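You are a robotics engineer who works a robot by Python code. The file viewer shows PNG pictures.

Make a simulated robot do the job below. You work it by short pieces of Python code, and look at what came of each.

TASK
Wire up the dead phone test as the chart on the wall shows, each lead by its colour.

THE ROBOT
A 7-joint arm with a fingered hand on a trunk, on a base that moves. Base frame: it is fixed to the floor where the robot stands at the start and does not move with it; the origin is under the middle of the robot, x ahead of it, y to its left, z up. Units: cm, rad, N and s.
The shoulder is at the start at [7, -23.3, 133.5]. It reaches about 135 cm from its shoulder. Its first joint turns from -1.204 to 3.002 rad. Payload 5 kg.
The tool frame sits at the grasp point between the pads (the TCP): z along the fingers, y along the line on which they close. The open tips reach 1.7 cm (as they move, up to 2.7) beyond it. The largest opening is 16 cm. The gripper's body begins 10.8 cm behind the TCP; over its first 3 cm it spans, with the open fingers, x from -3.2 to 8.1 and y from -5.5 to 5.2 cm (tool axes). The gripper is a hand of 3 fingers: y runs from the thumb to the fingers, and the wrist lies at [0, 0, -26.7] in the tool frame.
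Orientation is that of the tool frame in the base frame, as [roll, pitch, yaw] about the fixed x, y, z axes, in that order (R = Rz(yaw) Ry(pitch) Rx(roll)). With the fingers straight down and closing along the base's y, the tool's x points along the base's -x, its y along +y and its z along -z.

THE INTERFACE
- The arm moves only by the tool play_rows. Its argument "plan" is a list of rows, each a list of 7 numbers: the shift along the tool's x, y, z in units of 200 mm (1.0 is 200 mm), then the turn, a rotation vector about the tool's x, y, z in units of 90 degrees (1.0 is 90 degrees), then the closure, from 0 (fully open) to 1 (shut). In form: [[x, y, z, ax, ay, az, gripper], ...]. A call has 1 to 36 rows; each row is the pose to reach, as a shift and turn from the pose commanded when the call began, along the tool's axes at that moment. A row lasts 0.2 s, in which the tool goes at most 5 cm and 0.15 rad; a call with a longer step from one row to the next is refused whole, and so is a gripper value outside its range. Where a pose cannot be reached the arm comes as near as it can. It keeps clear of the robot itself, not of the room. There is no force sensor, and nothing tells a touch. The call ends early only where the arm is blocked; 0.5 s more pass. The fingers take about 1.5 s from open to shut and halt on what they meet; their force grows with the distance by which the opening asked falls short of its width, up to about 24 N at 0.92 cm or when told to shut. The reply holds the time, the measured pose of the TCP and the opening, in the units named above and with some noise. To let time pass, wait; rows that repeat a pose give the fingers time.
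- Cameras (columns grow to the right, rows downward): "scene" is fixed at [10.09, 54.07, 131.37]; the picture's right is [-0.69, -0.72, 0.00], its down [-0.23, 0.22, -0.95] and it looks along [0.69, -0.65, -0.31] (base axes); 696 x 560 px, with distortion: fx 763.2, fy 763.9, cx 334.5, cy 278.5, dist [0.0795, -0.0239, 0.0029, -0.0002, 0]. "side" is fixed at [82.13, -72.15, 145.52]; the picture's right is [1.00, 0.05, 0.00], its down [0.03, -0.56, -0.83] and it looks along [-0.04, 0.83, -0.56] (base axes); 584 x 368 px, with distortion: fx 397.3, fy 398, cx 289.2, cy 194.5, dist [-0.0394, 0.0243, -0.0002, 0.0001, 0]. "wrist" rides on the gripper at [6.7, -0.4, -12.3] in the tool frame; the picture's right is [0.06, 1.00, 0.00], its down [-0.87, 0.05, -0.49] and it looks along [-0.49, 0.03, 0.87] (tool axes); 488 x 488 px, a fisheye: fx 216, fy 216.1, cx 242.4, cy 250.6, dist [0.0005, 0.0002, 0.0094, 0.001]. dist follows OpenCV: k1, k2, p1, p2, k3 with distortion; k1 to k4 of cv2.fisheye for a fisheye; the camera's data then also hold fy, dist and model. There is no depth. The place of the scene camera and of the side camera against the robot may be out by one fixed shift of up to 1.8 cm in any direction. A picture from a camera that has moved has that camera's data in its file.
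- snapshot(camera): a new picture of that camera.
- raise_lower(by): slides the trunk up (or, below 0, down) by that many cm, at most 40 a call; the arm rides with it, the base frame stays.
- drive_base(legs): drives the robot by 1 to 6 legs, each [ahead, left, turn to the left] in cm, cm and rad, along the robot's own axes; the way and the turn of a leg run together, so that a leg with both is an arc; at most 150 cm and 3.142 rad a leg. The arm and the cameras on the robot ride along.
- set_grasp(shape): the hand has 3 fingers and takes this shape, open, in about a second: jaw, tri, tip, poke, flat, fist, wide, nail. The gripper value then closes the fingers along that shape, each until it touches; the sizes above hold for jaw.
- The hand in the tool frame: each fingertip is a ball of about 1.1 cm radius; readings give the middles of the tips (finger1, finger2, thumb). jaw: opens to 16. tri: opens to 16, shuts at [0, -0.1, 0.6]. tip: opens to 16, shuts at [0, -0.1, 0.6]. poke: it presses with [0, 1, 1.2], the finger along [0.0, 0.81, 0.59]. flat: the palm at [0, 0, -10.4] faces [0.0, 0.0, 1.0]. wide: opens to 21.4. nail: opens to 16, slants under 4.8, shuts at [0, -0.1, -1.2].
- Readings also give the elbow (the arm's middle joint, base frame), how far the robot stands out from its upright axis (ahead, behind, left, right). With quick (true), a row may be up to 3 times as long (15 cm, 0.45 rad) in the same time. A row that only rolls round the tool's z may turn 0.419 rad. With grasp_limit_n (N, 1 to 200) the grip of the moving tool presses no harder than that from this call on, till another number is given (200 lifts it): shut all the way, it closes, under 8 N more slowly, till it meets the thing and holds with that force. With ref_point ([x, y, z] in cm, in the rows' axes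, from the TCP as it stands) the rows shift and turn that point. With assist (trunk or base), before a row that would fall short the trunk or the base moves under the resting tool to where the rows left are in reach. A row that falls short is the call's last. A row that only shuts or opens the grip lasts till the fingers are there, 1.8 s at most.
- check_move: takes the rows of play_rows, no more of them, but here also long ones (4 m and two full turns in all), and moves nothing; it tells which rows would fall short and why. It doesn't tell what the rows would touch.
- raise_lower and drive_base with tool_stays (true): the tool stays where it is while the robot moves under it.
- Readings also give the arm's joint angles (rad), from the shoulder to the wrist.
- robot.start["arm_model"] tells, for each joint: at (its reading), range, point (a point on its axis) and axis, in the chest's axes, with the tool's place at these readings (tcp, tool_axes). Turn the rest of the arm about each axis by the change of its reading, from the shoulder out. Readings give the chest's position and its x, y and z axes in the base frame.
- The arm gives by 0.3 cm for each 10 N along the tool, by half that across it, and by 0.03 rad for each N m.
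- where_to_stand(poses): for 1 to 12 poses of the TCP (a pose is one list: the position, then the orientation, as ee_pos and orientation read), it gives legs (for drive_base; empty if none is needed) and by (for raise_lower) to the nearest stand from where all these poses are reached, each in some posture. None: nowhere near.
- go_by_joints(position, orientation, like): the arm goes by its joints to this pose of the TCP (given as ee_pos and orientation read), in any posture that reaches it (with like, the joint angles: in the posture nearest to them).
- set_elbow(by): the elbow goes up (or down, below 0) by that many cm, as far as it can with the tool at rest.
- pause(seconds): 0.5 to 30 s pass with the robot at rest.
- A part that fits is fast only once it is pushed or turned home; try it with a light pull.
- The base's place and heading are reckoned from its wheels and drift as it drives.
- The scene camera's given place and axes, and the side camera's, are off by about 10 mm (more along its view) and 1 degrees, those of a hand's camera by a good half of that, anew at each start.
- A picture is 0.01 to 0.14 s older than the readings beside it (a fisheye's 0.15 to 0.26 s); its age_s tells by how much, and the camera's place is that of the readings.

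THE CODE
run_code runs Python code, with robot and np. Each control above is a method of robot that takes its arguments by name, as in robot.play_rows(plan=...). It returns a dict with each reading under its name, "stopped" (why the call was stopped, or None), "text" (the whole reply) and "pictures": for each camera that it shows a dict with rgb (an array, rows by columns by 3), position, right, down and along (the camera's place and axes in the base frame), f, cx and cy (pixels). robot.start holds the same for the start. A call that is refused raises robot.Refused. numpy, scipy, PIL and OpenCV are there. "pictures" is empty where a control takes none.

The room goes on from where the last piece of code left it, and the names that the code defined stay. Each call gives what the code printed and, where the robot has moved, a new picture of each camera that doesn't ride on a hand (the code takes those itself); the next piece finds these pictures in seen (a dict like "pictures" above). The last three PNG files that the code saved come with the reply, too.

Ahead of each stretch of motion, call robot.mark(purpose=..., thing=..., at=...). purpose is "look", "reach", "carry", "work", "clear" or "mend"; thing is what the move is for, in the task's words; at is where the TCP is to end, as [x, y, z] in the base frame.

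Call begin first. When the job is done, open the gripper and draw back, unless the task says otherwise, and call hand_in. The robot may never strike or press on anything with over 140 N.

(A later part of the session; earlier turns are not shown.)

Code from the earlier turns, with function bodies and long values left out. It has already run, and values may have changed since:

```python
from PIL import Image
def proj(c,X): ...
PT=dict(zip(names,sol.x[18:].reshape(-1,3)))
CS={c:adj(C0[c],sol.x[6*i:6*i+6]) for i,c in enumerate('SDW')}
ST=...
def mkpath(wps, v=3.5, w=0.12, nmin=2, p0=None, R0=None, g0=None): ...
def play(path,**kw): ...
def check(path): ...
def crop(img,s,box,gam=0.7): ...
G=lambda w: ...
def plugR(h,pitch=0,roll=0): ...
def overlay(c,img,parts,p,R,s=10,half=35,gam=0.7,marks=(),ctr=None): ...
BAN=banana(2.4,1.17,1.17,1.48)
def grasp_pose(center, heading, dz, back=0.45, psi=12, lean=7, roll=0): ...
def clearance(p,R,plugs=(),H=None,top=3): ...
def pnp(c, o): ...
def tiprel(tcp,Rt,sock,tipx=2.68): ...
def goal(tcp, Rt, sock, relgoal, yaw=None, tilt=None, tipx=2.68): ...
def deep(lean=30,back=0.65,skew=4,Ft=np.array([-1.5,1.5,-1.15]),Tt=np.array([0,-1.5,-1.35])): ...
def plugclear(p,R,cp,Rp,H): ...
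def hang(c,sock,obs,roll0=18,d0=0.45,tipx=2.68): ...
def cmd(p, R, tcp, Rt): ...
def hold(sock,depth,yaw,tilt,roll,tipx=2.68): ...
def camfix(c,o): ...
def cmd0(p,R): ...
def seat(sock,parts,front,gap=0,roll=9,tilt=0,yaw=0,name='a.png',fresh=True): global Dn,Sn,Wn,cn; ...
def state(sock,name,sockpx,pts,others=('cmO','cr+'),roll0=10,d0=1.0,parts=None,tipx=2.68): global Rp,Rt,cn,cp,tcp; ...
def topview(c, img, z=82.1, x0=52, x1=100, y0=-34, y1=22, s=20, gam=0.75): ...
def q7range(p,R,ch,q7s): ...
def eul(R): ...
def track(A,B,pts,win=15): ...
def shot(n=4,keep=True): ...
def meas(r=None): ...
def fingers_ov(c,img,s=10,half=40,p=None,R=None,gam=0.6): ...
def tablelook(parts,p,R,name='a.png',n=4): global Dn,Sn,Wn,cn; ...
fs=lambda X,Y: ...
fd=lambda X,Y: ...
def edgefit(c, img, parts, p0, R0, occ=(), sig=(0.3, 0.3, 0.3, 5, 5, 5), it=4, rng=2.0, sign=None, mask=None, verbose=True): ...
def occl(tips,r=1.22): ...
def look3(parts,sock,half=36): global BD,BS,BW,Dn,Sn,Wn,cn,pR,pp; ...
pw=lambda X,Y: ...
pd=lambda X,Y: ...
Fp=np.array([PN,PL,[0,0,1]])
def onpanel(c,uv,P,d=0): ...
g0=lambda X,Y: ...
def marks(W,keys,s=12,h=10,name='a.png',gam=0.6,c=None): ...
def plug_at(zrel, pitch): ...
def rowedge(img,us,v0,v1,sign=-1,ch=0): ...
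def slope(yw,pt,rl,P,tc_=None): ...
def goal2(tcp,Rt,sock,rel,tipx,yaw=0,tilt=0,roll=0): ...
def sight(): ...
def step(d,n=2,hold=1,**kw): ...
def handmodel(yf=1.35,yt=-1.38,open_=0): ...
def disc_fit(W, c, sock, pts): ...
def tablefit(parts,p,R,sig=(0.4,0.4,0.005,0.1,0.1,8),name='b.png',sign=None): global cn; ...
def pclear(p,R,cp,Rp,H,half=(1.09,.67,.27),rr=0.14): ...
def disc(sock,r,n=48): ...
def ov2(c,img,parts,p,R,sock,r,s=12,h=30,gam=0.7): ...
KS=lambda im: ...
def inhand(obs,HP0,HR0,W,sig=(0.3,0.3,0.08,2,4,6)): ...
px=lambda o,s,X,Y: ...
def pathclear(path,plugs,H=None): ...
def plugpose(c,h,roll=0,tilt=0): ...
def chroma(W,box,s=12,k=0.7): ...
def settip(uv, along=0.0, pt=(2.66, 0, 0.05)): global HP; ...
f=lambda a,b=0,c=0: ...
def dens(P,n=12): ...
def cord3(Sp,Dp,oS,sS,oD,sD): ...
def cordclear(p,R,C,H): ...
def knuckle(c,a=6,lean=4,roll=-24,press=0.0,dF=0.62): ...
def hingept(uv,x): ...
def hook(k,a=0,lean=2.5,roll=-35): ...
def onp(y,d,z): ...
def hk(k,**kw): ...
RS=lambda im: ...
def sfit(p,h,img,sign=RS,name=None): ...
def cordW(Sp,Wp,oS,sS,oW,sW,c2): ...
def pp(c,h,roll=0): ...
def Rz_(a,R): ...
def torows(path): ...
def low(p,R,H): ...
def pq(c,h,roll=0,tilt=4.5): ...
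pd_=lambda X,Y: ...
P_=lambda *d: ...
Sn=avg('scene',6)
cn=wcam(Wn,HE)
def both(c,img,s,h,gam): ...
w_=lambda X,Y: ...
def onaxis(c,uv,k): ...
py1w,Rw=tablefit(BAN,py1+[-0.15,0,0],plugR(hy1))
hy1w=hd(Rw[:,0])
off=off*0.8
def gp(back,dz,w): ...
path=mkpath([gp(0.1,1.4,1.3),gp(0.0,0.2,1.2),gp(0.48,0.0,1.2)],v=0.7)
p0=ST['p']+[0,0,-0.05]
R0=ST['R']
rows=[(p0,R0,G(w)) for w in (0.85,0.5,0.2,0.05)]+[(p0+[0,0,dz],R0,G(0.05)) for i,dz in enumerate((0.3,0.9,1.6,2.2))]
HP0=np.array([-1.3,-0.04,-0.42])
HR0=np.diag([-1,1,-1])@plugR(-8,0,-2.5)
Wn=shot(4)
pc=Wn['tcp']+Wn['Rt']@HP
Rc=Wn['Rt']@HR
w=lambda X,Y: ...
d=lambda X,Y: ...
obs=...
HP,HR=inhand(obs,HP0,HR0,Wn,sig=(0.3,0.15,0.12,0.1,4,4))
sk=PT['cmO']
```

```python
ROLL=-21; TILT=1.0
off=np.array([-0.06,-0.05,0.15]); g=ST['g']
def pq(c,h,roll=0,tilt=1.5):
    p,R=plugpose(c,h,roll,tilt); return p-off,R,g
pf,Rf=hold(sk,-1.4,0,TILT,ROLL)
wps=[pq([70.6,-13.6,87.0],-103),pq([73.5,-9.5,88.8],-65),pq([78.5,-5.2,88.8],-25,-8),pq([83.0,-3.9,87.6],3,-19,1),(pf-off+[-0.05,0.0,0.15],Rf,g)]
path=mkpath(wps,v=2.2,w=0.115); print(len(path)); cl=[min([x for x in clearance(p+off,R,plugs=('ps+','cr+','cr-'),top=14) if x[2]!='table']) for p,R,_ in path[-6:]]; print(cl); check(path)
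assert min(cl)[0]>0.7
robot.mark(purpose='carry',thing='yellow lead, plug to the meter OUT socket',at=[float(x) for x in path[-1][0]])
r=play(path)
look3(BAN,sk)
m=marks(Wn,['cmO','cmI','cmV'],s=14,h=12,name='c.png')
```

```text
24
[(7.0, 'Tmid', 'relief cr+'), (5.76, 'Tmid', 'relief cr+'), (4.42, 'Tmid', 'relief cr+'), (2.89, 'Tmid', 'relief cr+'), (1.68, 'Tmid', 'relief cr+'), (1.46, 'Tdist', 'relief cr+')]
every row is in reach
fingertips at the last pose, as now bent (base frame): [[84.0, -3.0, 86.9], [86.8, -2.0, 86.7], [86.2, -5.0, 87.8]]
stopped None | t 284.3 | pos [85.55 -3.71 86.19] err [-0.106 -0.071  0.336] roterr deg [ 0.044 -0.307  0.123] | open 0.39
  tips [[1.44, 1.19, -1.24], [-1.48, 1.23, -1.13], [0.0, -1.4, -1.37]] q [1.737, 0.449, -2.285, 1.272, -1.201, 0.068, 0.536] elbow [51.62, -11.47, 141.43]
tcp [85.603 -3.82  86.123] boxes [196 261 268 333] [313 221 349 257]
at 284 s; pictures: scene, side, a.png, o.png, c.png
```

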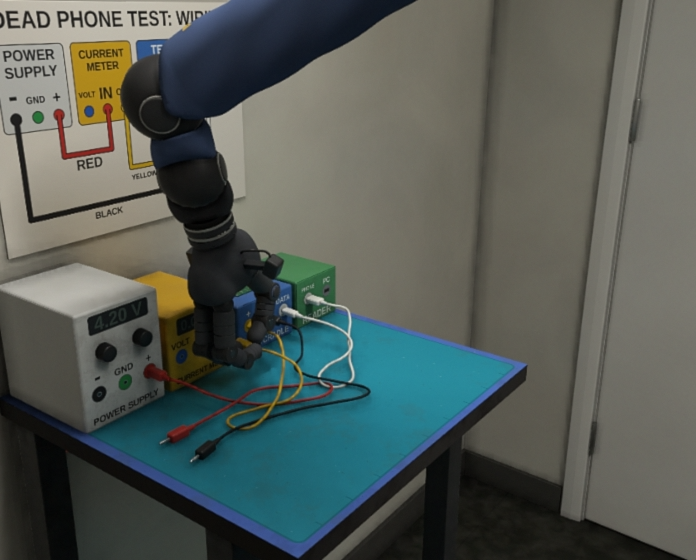

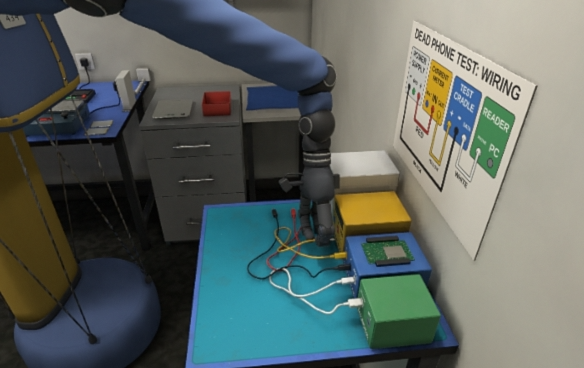

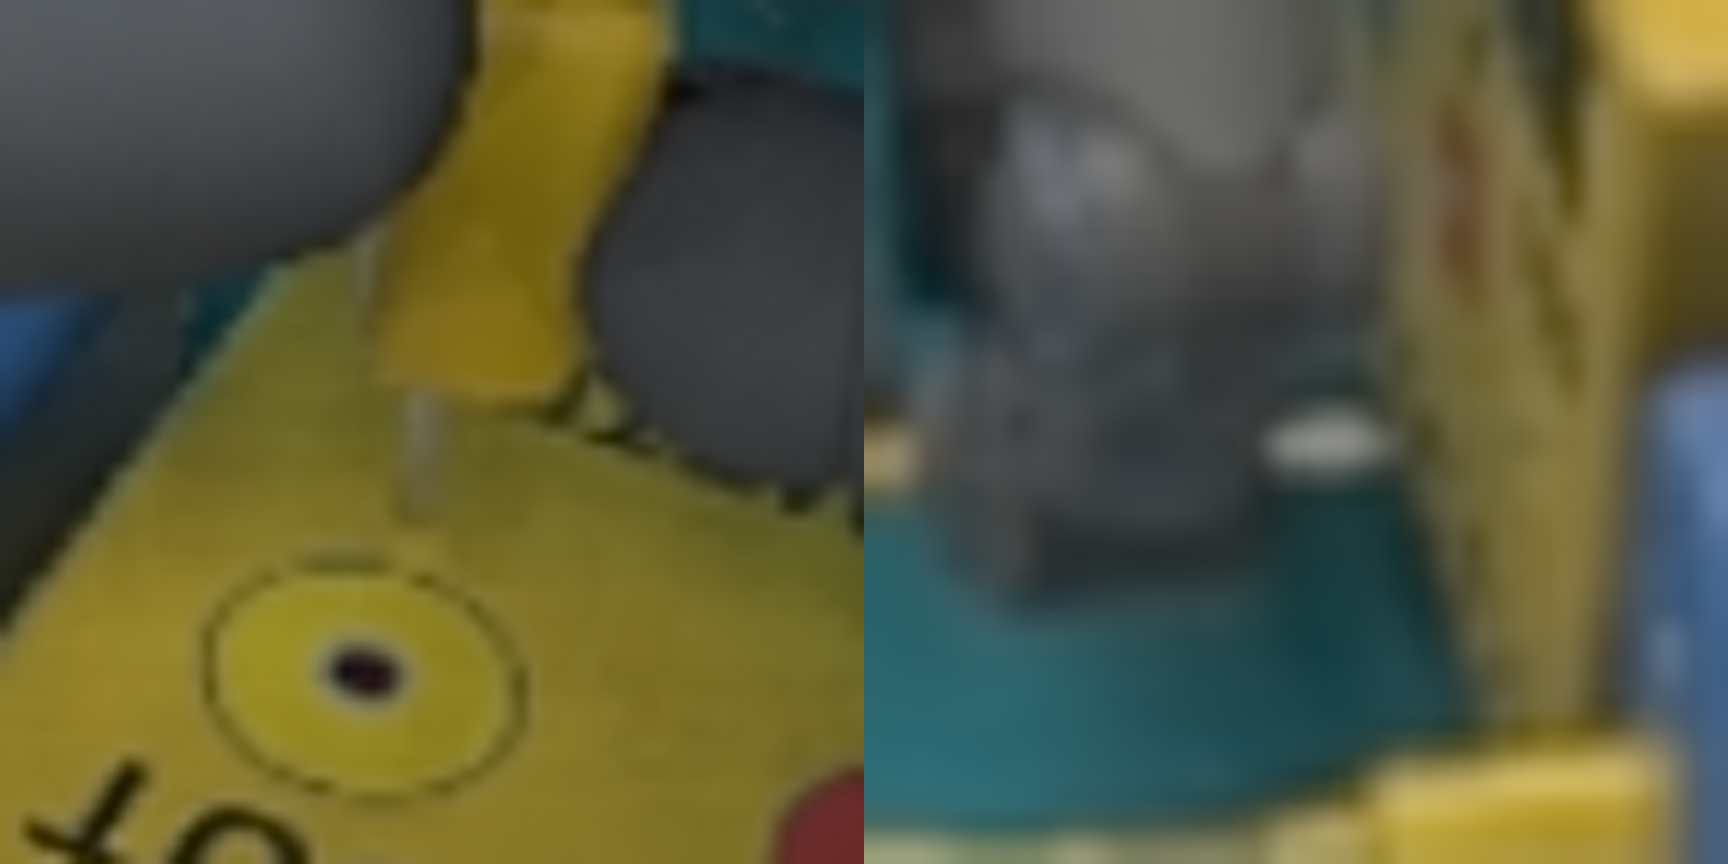

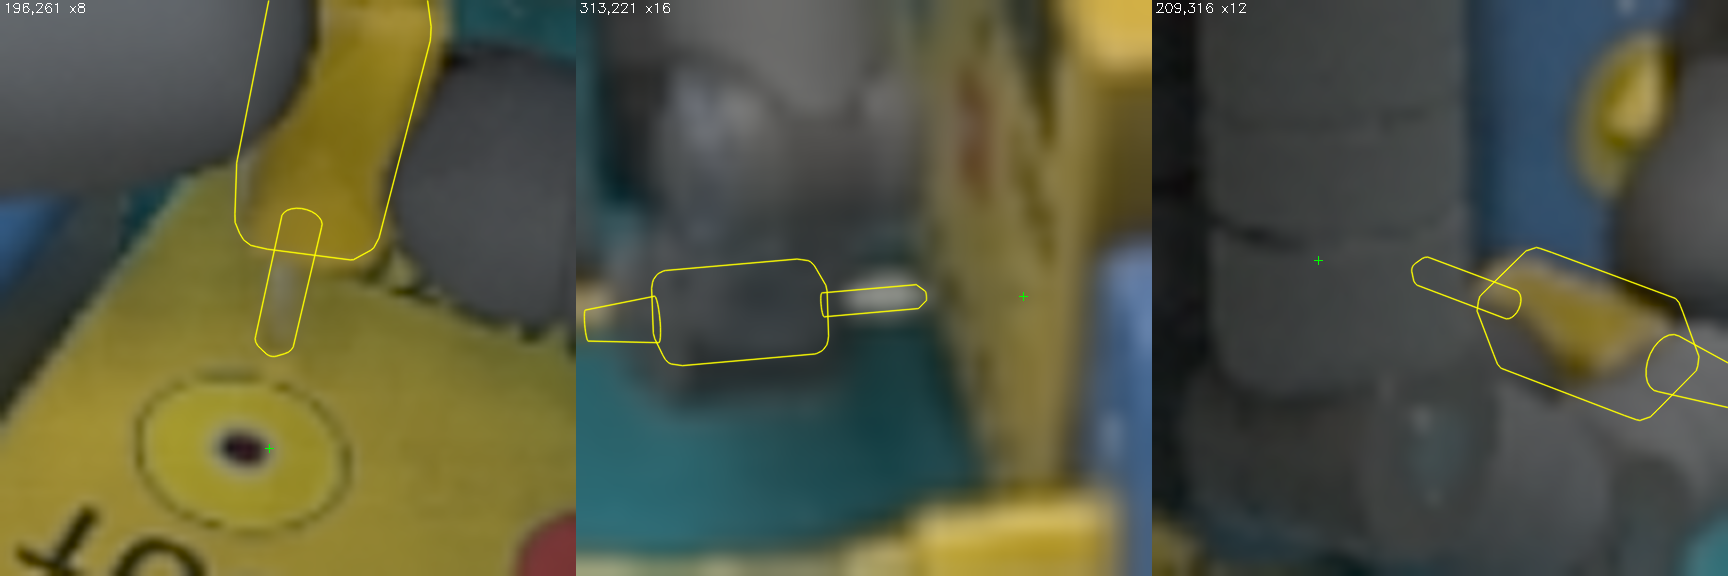

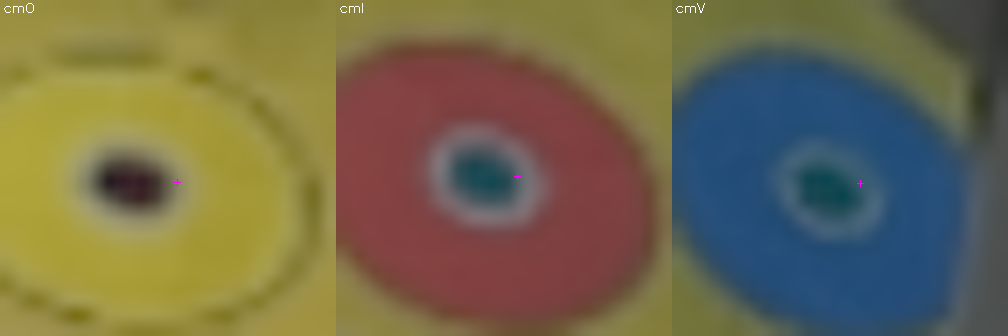

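```python
cn,tcp,Rt=camfix(Wn,{'cmO':m('cmO',131,183),'cmI':m('cmI',486,177),'cmV':m('cmV',831,191)})
settip(pw(418,531),along=0.0)
rel=tiprel(tcp,Rt,sk); s_=sight(); print(s_)
sd=lambda q:((proj(CS['D'],q)[0]-BD[:2]+0.5)*24+[864,0]).round(0)
print('pin mid',sd(tcp+Rt@(HP+HR@[2.05,0,0])),'tip',sd(tcp+Rt@(HP+HR@[2.68,0,0])),'cmI',sd(PT['cmI']),'cmO',sd(sk))
pc=tcp+Rt@HP; Rc=Rt@HR
Image.fromarray(np.hstack([overlay(cn,Wn['f32'],BAN,pc,Rc,10,36,0.7,marks=[sk],ctr=(pc+sk)/2),overlay(CS['S'],Sn['f32'],BAN,pc,Rc,18,20,0.5,marks=[sk]),chroma(Wn,BW,10,1.0)[:720,:500]])).save('a.png')
```

```text
shift [ 0.     0.175 -0.129] res [ 1.7 -0.1 -0.9  0.5 -0.2 -0.4]
HP [-1.319 -0.131 -0.467]
tip rel (in,left,up) [-1.439  0.112  0.111] yaw 0.1 tilt 1.1
[ 0.689 -0.154 -0.709]
pin mid [1320.  445.] tip [1385.  439.] cmI [1460.  202.] cmO [1535.  445.]
at 284 s; pictures: a.png
```

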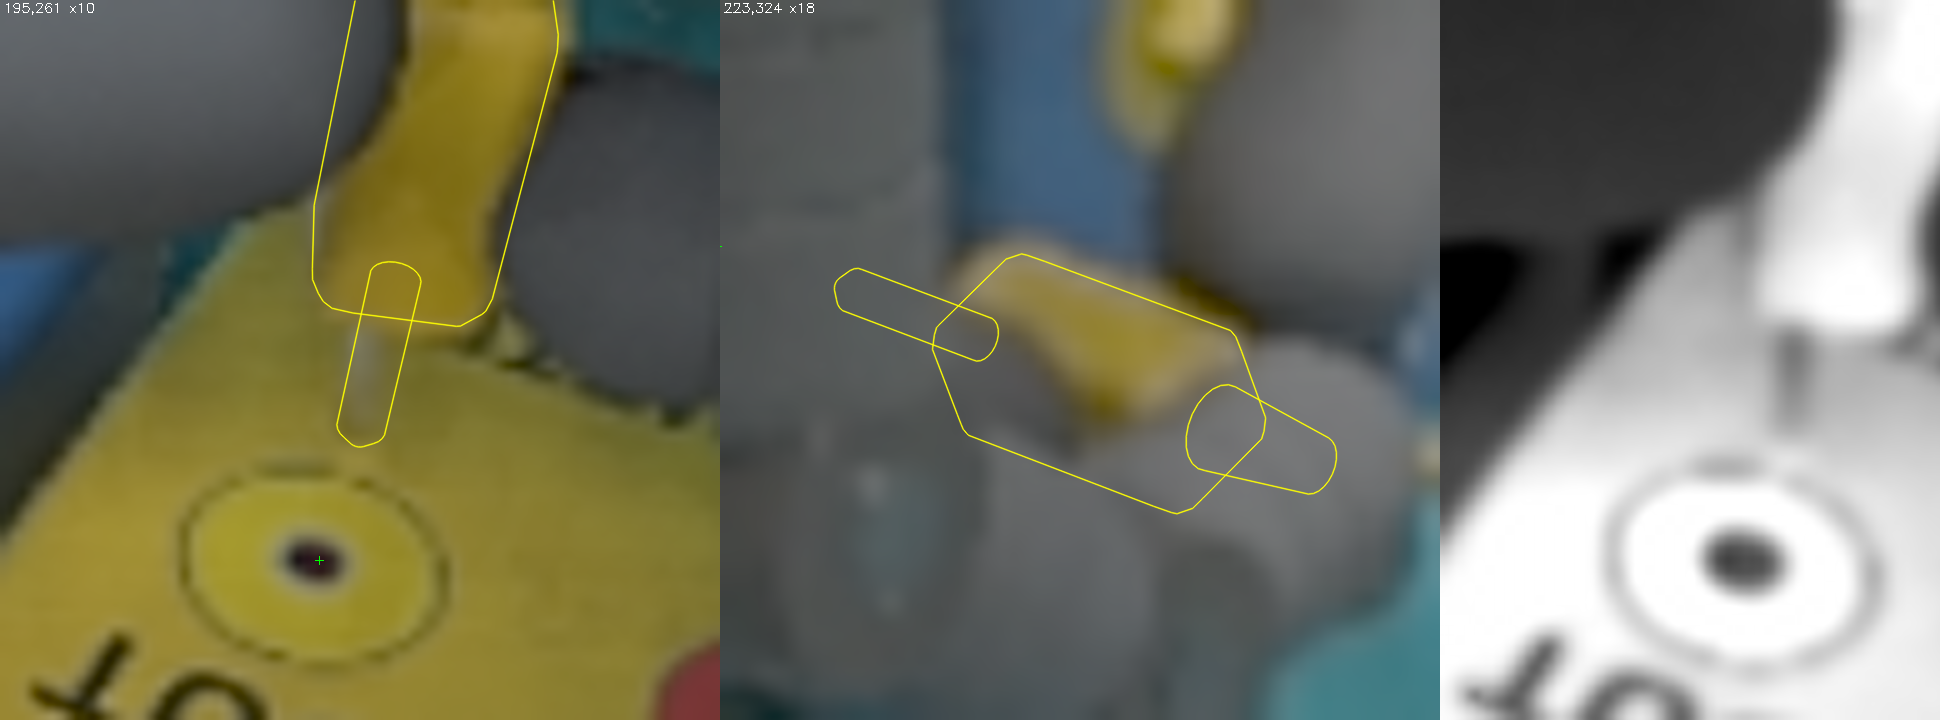

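```python
tgt=np.array([-0.2,-0.02,0.1])
d_=tgt-rel; print(d_)
robot.mark(purpose='carry',thing='yellow lead, plug to the meter OUT socket',at=[float(x) for x in ST['p']+Fp.T@d_])
r=step(d_,n=3)
look3(BAN,sk)
Image.fromarray(chroma(Wn,BW,12,1.0)).save('c.png')
```

```text
[ 1.239 -0.132 -0.011]
stopped None | t 285.4 | pos [86.82 -3.58 86.18] err [-0.08   0.001  0.337] roterr deg [ 0.044 -0.307  0.066] | open 0.39
  tips [[1.44, 1.19, -1.24], [-1.48, 1.23, -1.13], [0.0, -1.4, -1.37]] q [1.728, 0.431, -2.283, 1.229, -1.201, 0.082, 0.513] elbow [52.05, -10.63, 141.13]
tcp [86.872 -3.863 86.268] boxes [200 254 272 326] [316 221 352 257]
at 285 s; pictures: scene, side, a.png, o.png, c.png
```

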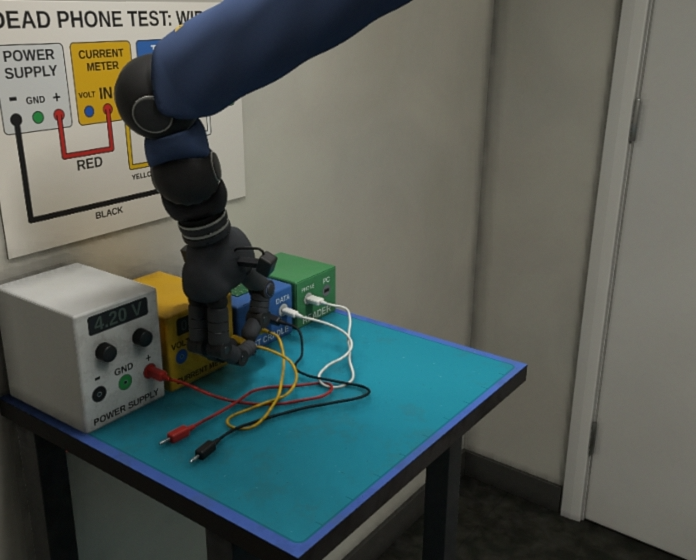

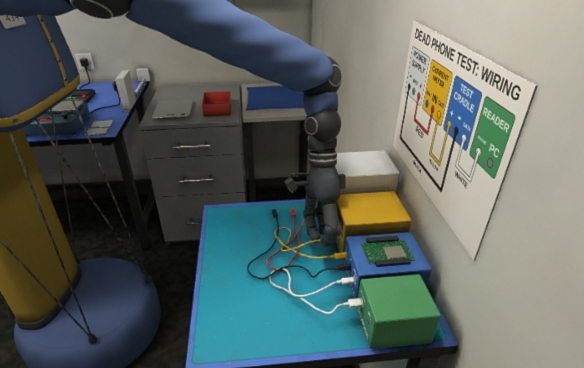

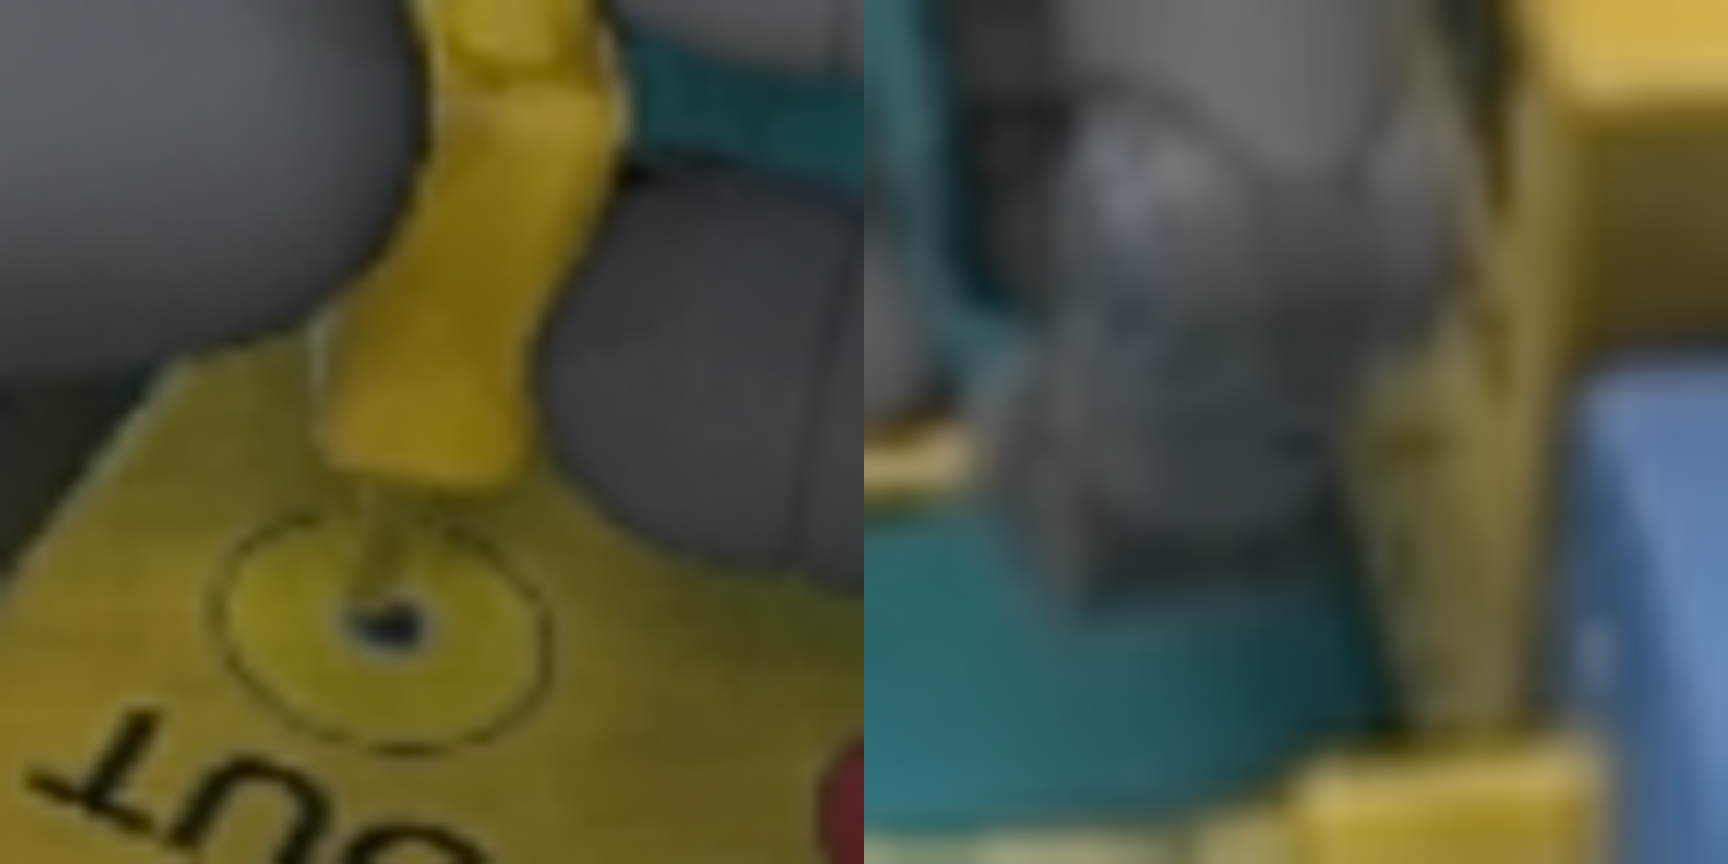

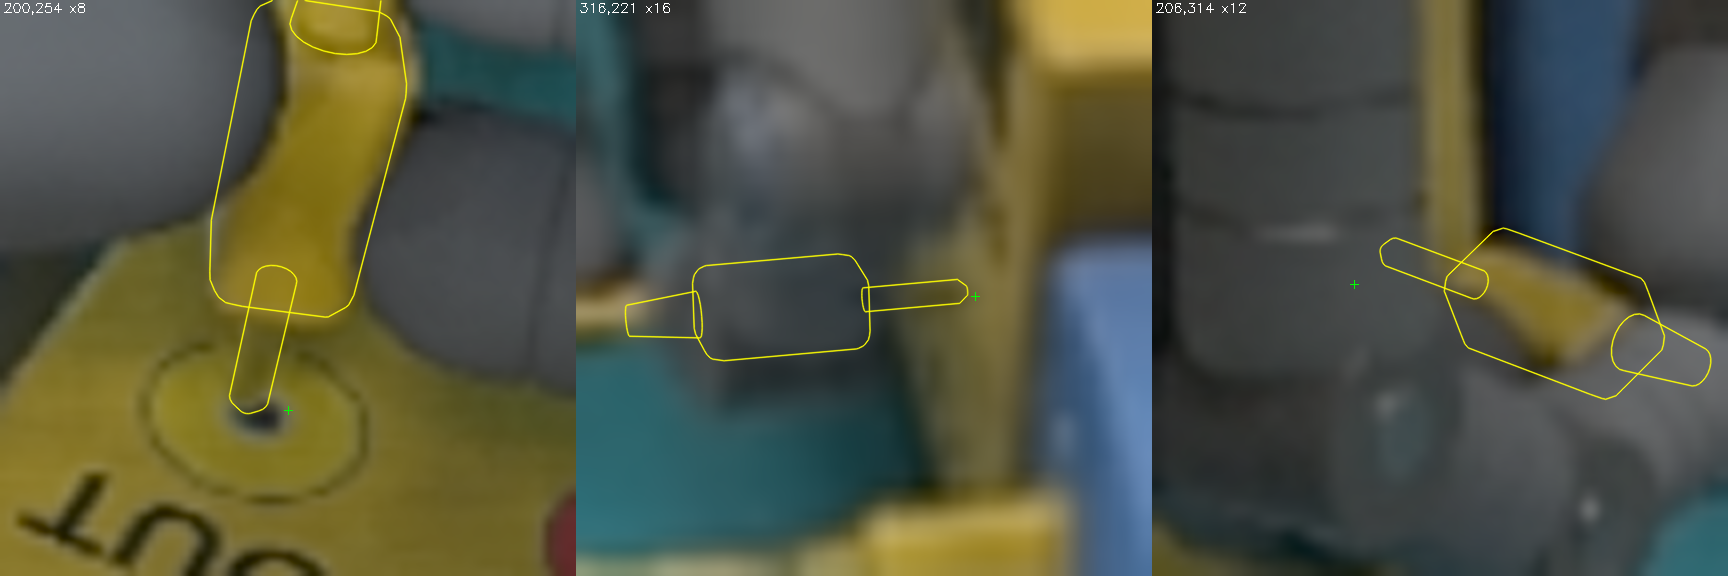

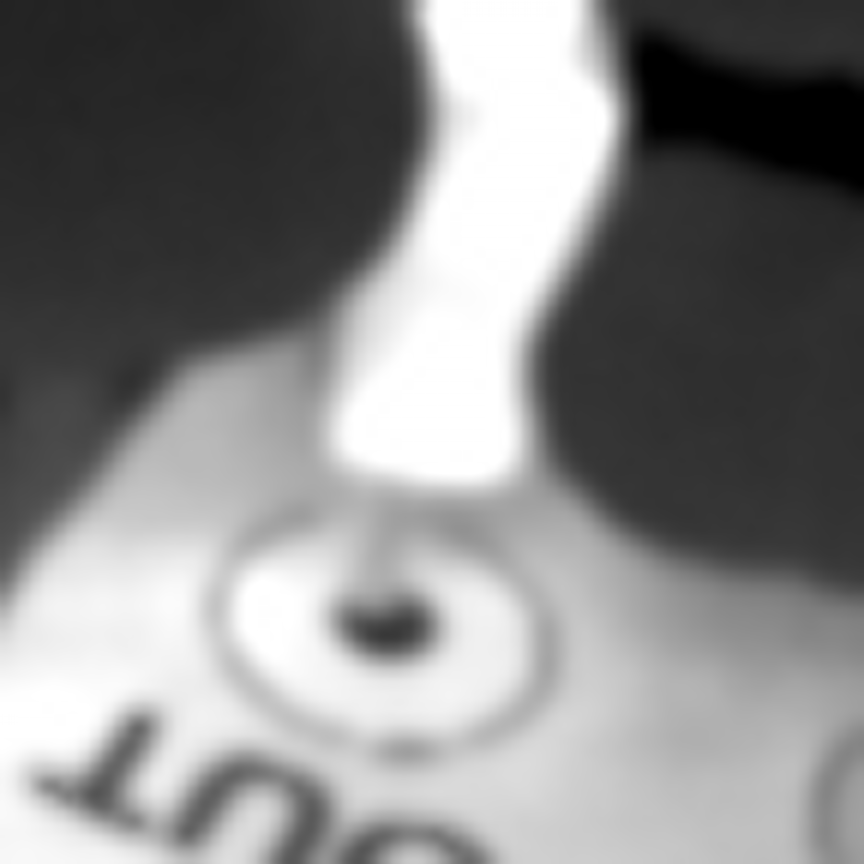

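```python
p0=ST['p'].copy(); R0=ST['R']; g=ST['g']
robot.mark(purpose='work',thing='yellow lead, plug into the meter OUT socket',at=[float(x) for x in p0+Fp.T@np.array([1.7,0.08,-0.16])])
r=play([(p0+Fp.T@np.array(d),R0,g) for d in([0.1,0.08,-0.16],[0.35,0.08,-0.16],[0.7,0.08,-0.16],[0.7,0.08,-0.16])])
look3(BAN,sk)
```

```text
stopped None | t 286.6 | pos [87.5  -3.56 86.01] err [-0.08  -0.164  0.327] roterr deg [ 0.044 -0.307  0.066] | open 0.36
  tips [[1.4, 1.16, -1.18], [-1.48, 1.23, -1.13], [0.0, -1.4, -1.37]] q [1.719, 0.419, -2.283, 1.201, -1.201, 0.091, 0.501] elbow [52.49, -9.96, 140.93]
tcp [87.447 -3.665 85.935] boxes [199 252 271 324] [317 221 353 257]
at 287 s; pictures: scene, side, a.png, o.png
```

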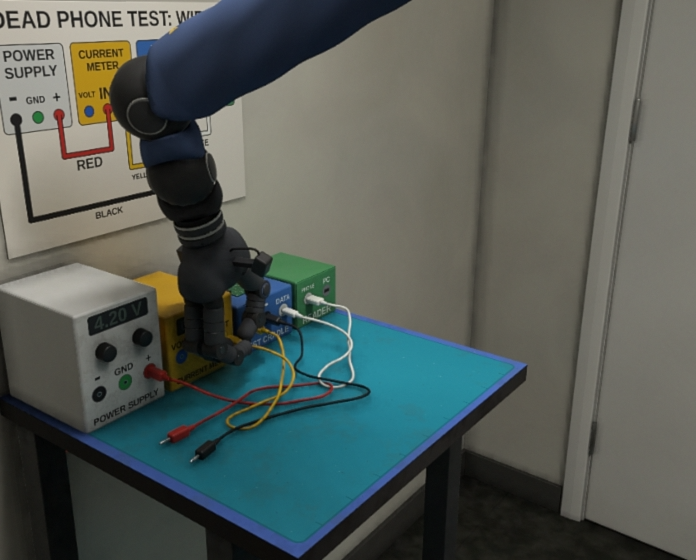

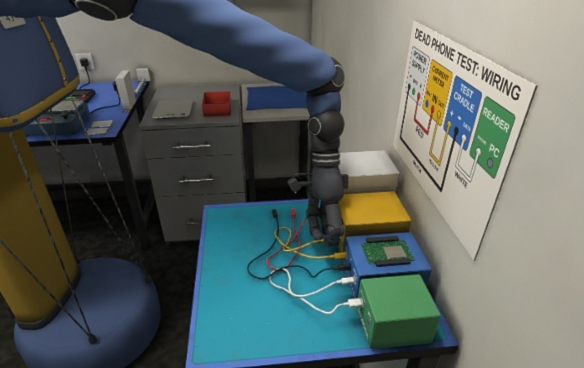

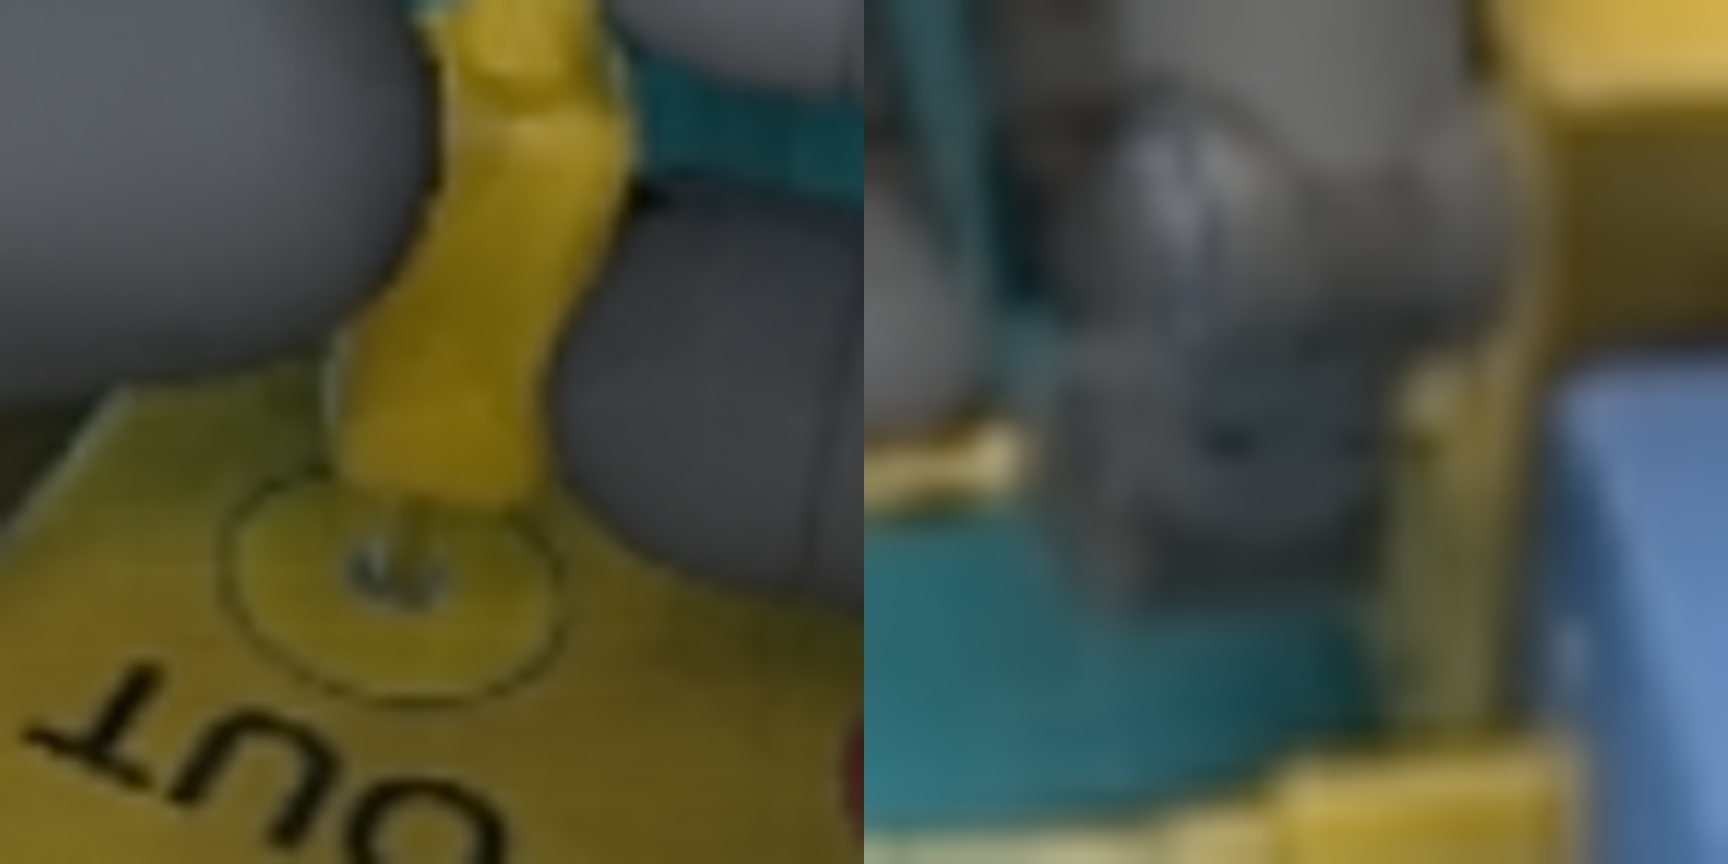

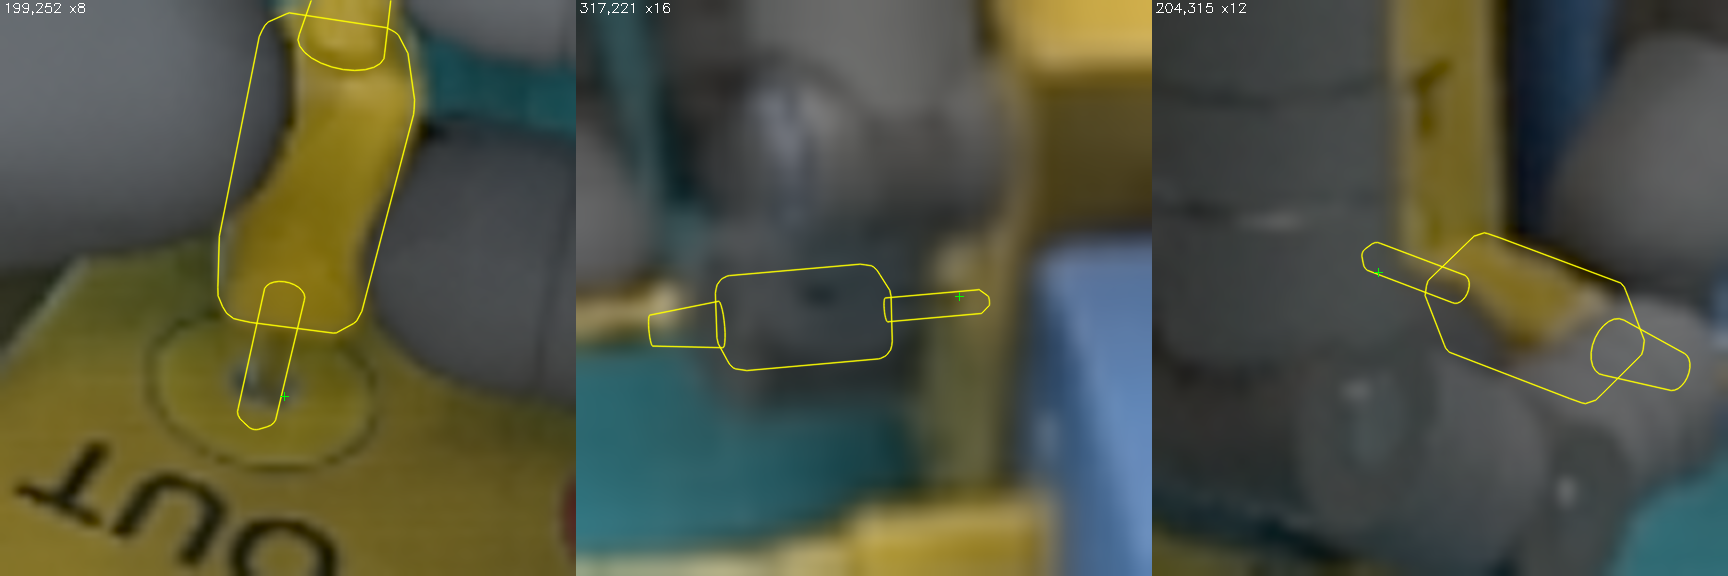

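```python
p0=ST['p'].copy(); R0=ST['R']
r=play([(p0+Fp.T@np.array(d),R0,1.0) for d in([0.15,0,0],[0.35,0,0],[0.6,0,0],[0.9,0,0],[0.9,0,0])],grasp_limit_n=24)
look3(BAN,sk)
m=marks(Wn,['cmO','cmI'],s=14,h=16,name='c.png')
```

```text
stopped None | t 287.8 | pos [87.97 -3.4  86.09] err [-0.5   -0.14   0.407] roterr deg [ 0.044 -0.307  0.066] | open 0.36
  tips [[1.4, 1.09, -1.28], [-1.48, 1.23, -1.13], [0.0, -1.4, -1.37]] q [1.724, 0.403, -2.304, 1.178, -1.19, 0.115, 0.496] elbow [52.68, -9.28, 140.9]
tcp [88.16  -3.536 86.015] boxes [200 247 272 319] [319 221 355 257]
at 288 s; pictures: scene, side, a.png, o.png, c.png
```

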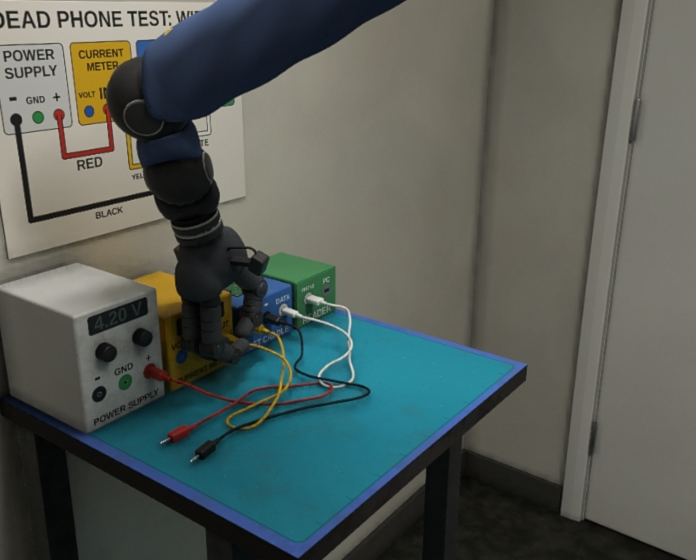

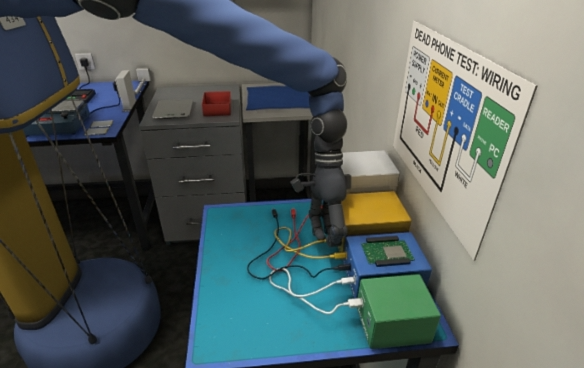

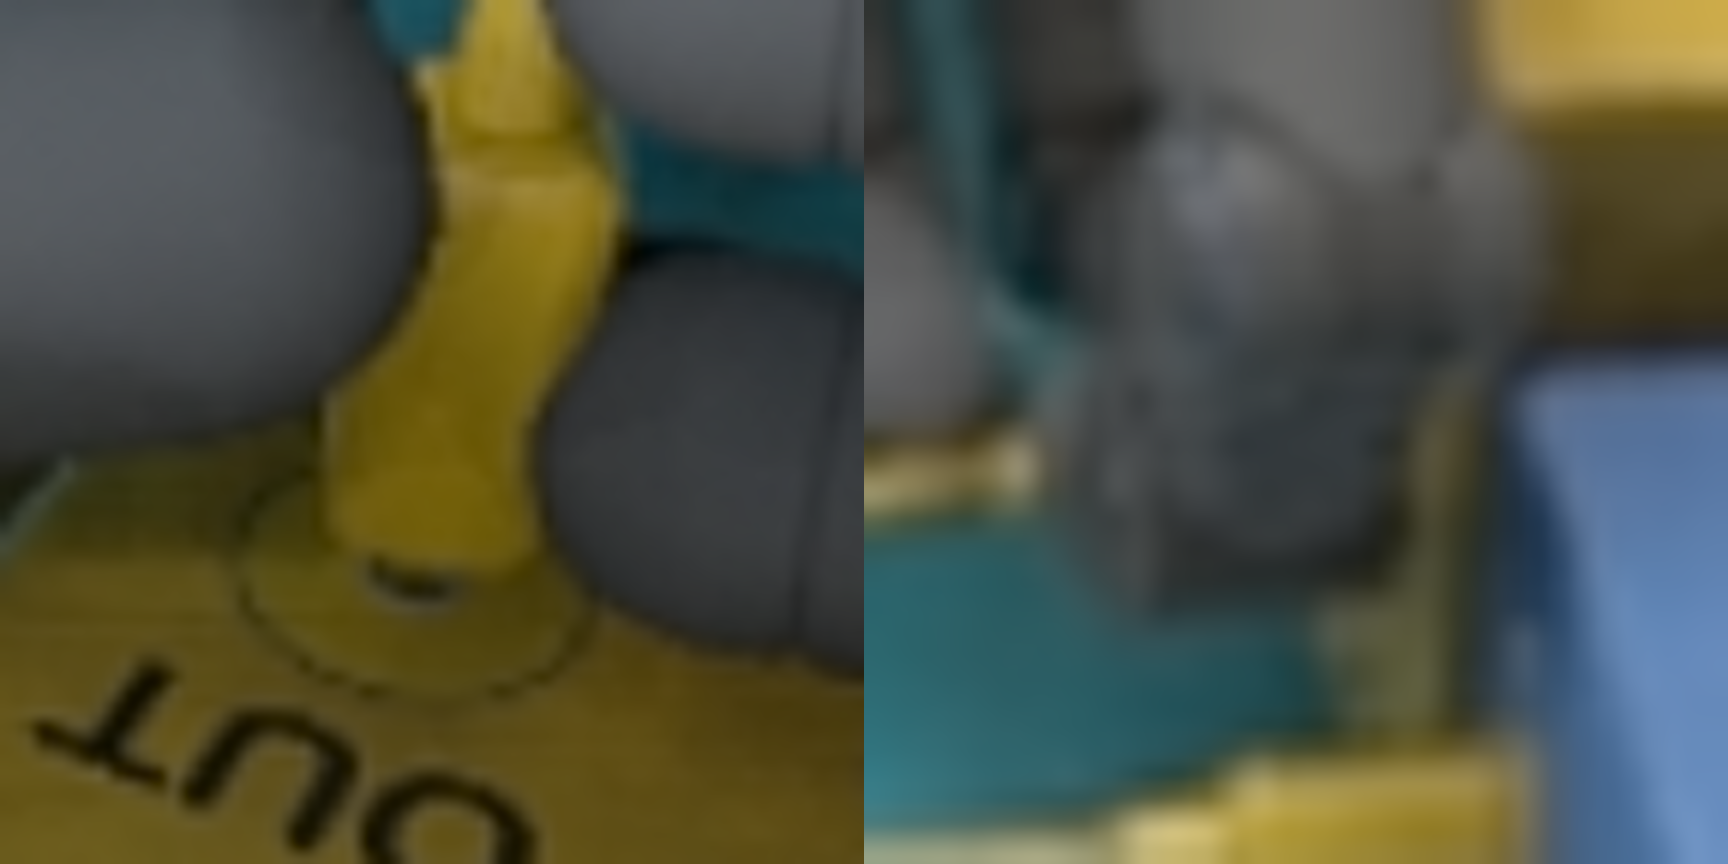

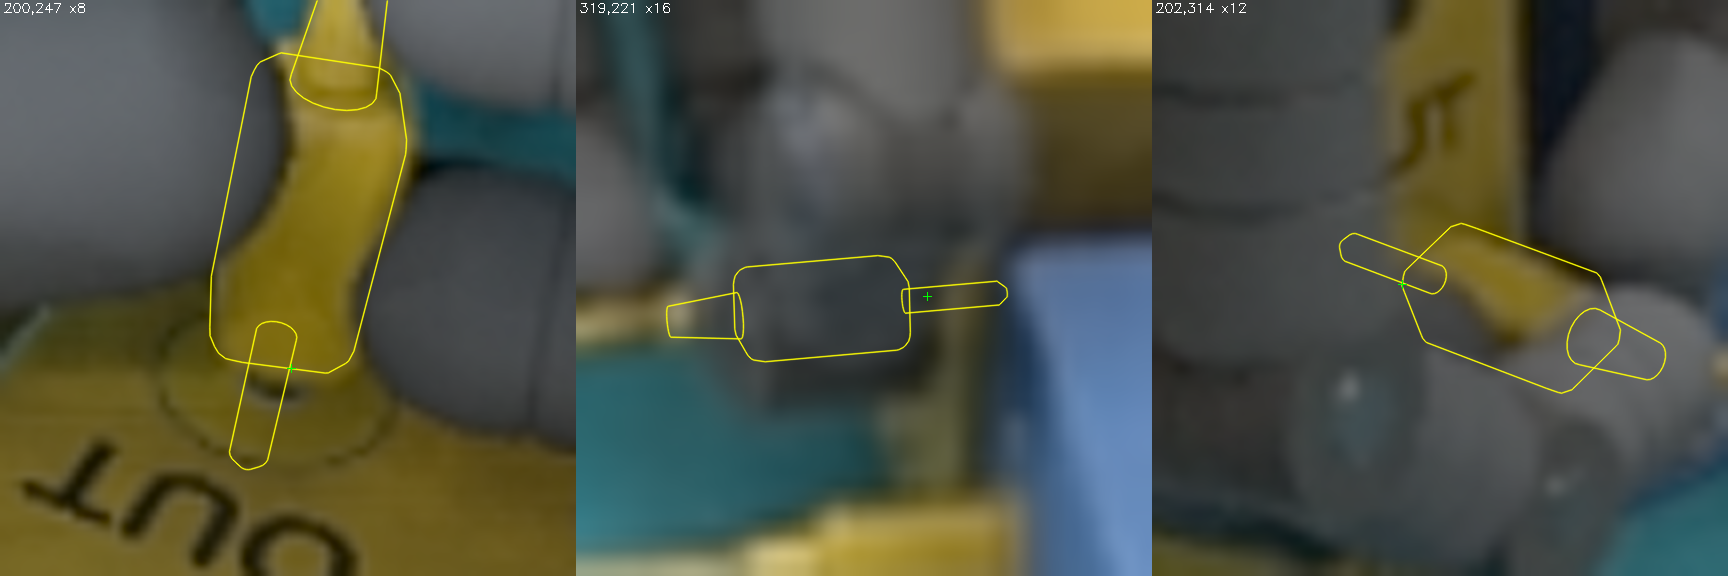

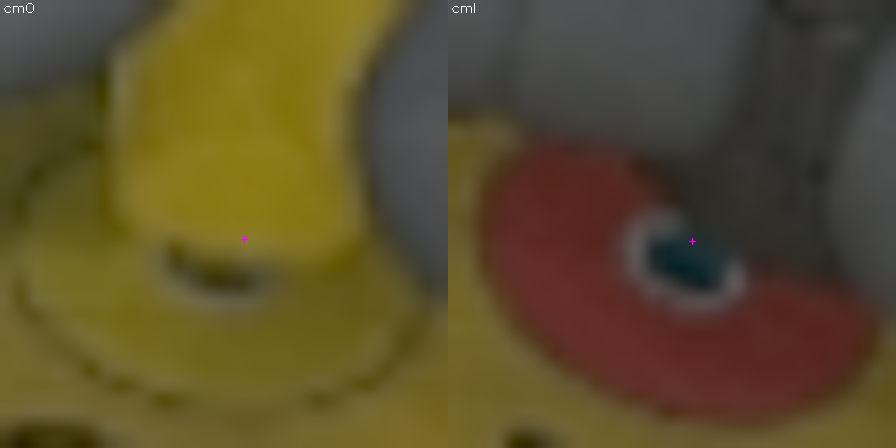

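```python
cn,tcp,Rt=camfix(Wn,{'cmO':m('cmO',220,262),'cmI':m('cmI',685,260)})
tiprel(tcp,Rt,sk); print(clearance(tcp,Rt,plugs=('cr+','ps+'),H=handmodel(open_=0.0),top=4))
```

```text
shift [-0.03   0.028 -0.148] res [ 1.6 -0.9 -1.4  0.6]
tip rel (in,left,up) [ 1.08  -0.14  -0.021] yaw 0.0 tilt 1.1
[(0.52, 'Fdist', 'cm'), (0.69, 'Fmid', 'cm'), (0.74, 'Fprox', 'cm'), (0.76, 'Tdist', 'plug cr+')]
at 288 s; pictures: none, as the robot has not moved
```

```python
r=step([0.6,0.03,-0.05],n=3)
look3(BAN,sk)
```

```text
stopped None | t 288.7 | pos [88.55 -3.38 85.9 ] err [-0.508 -0.24   0.267] roterr deg [ 0.028 -0.252  0.066] | open 0.36
  tips [[1.4, 1.09, -1.28], [-1.48, 1.23, -1.13], [0.0, -1.4, -1.37]] q [1.719, 0.394, -2.302, 1.157, -1.192, 0.122, 0.487] elbow [52.88, -8.71, 140.76]
tcp [88.447 -3.614 85.948] boxes [201 246 273 318] [319 221 355 257]
at 289 s; pictures: scene, side, a.png, o.png
```

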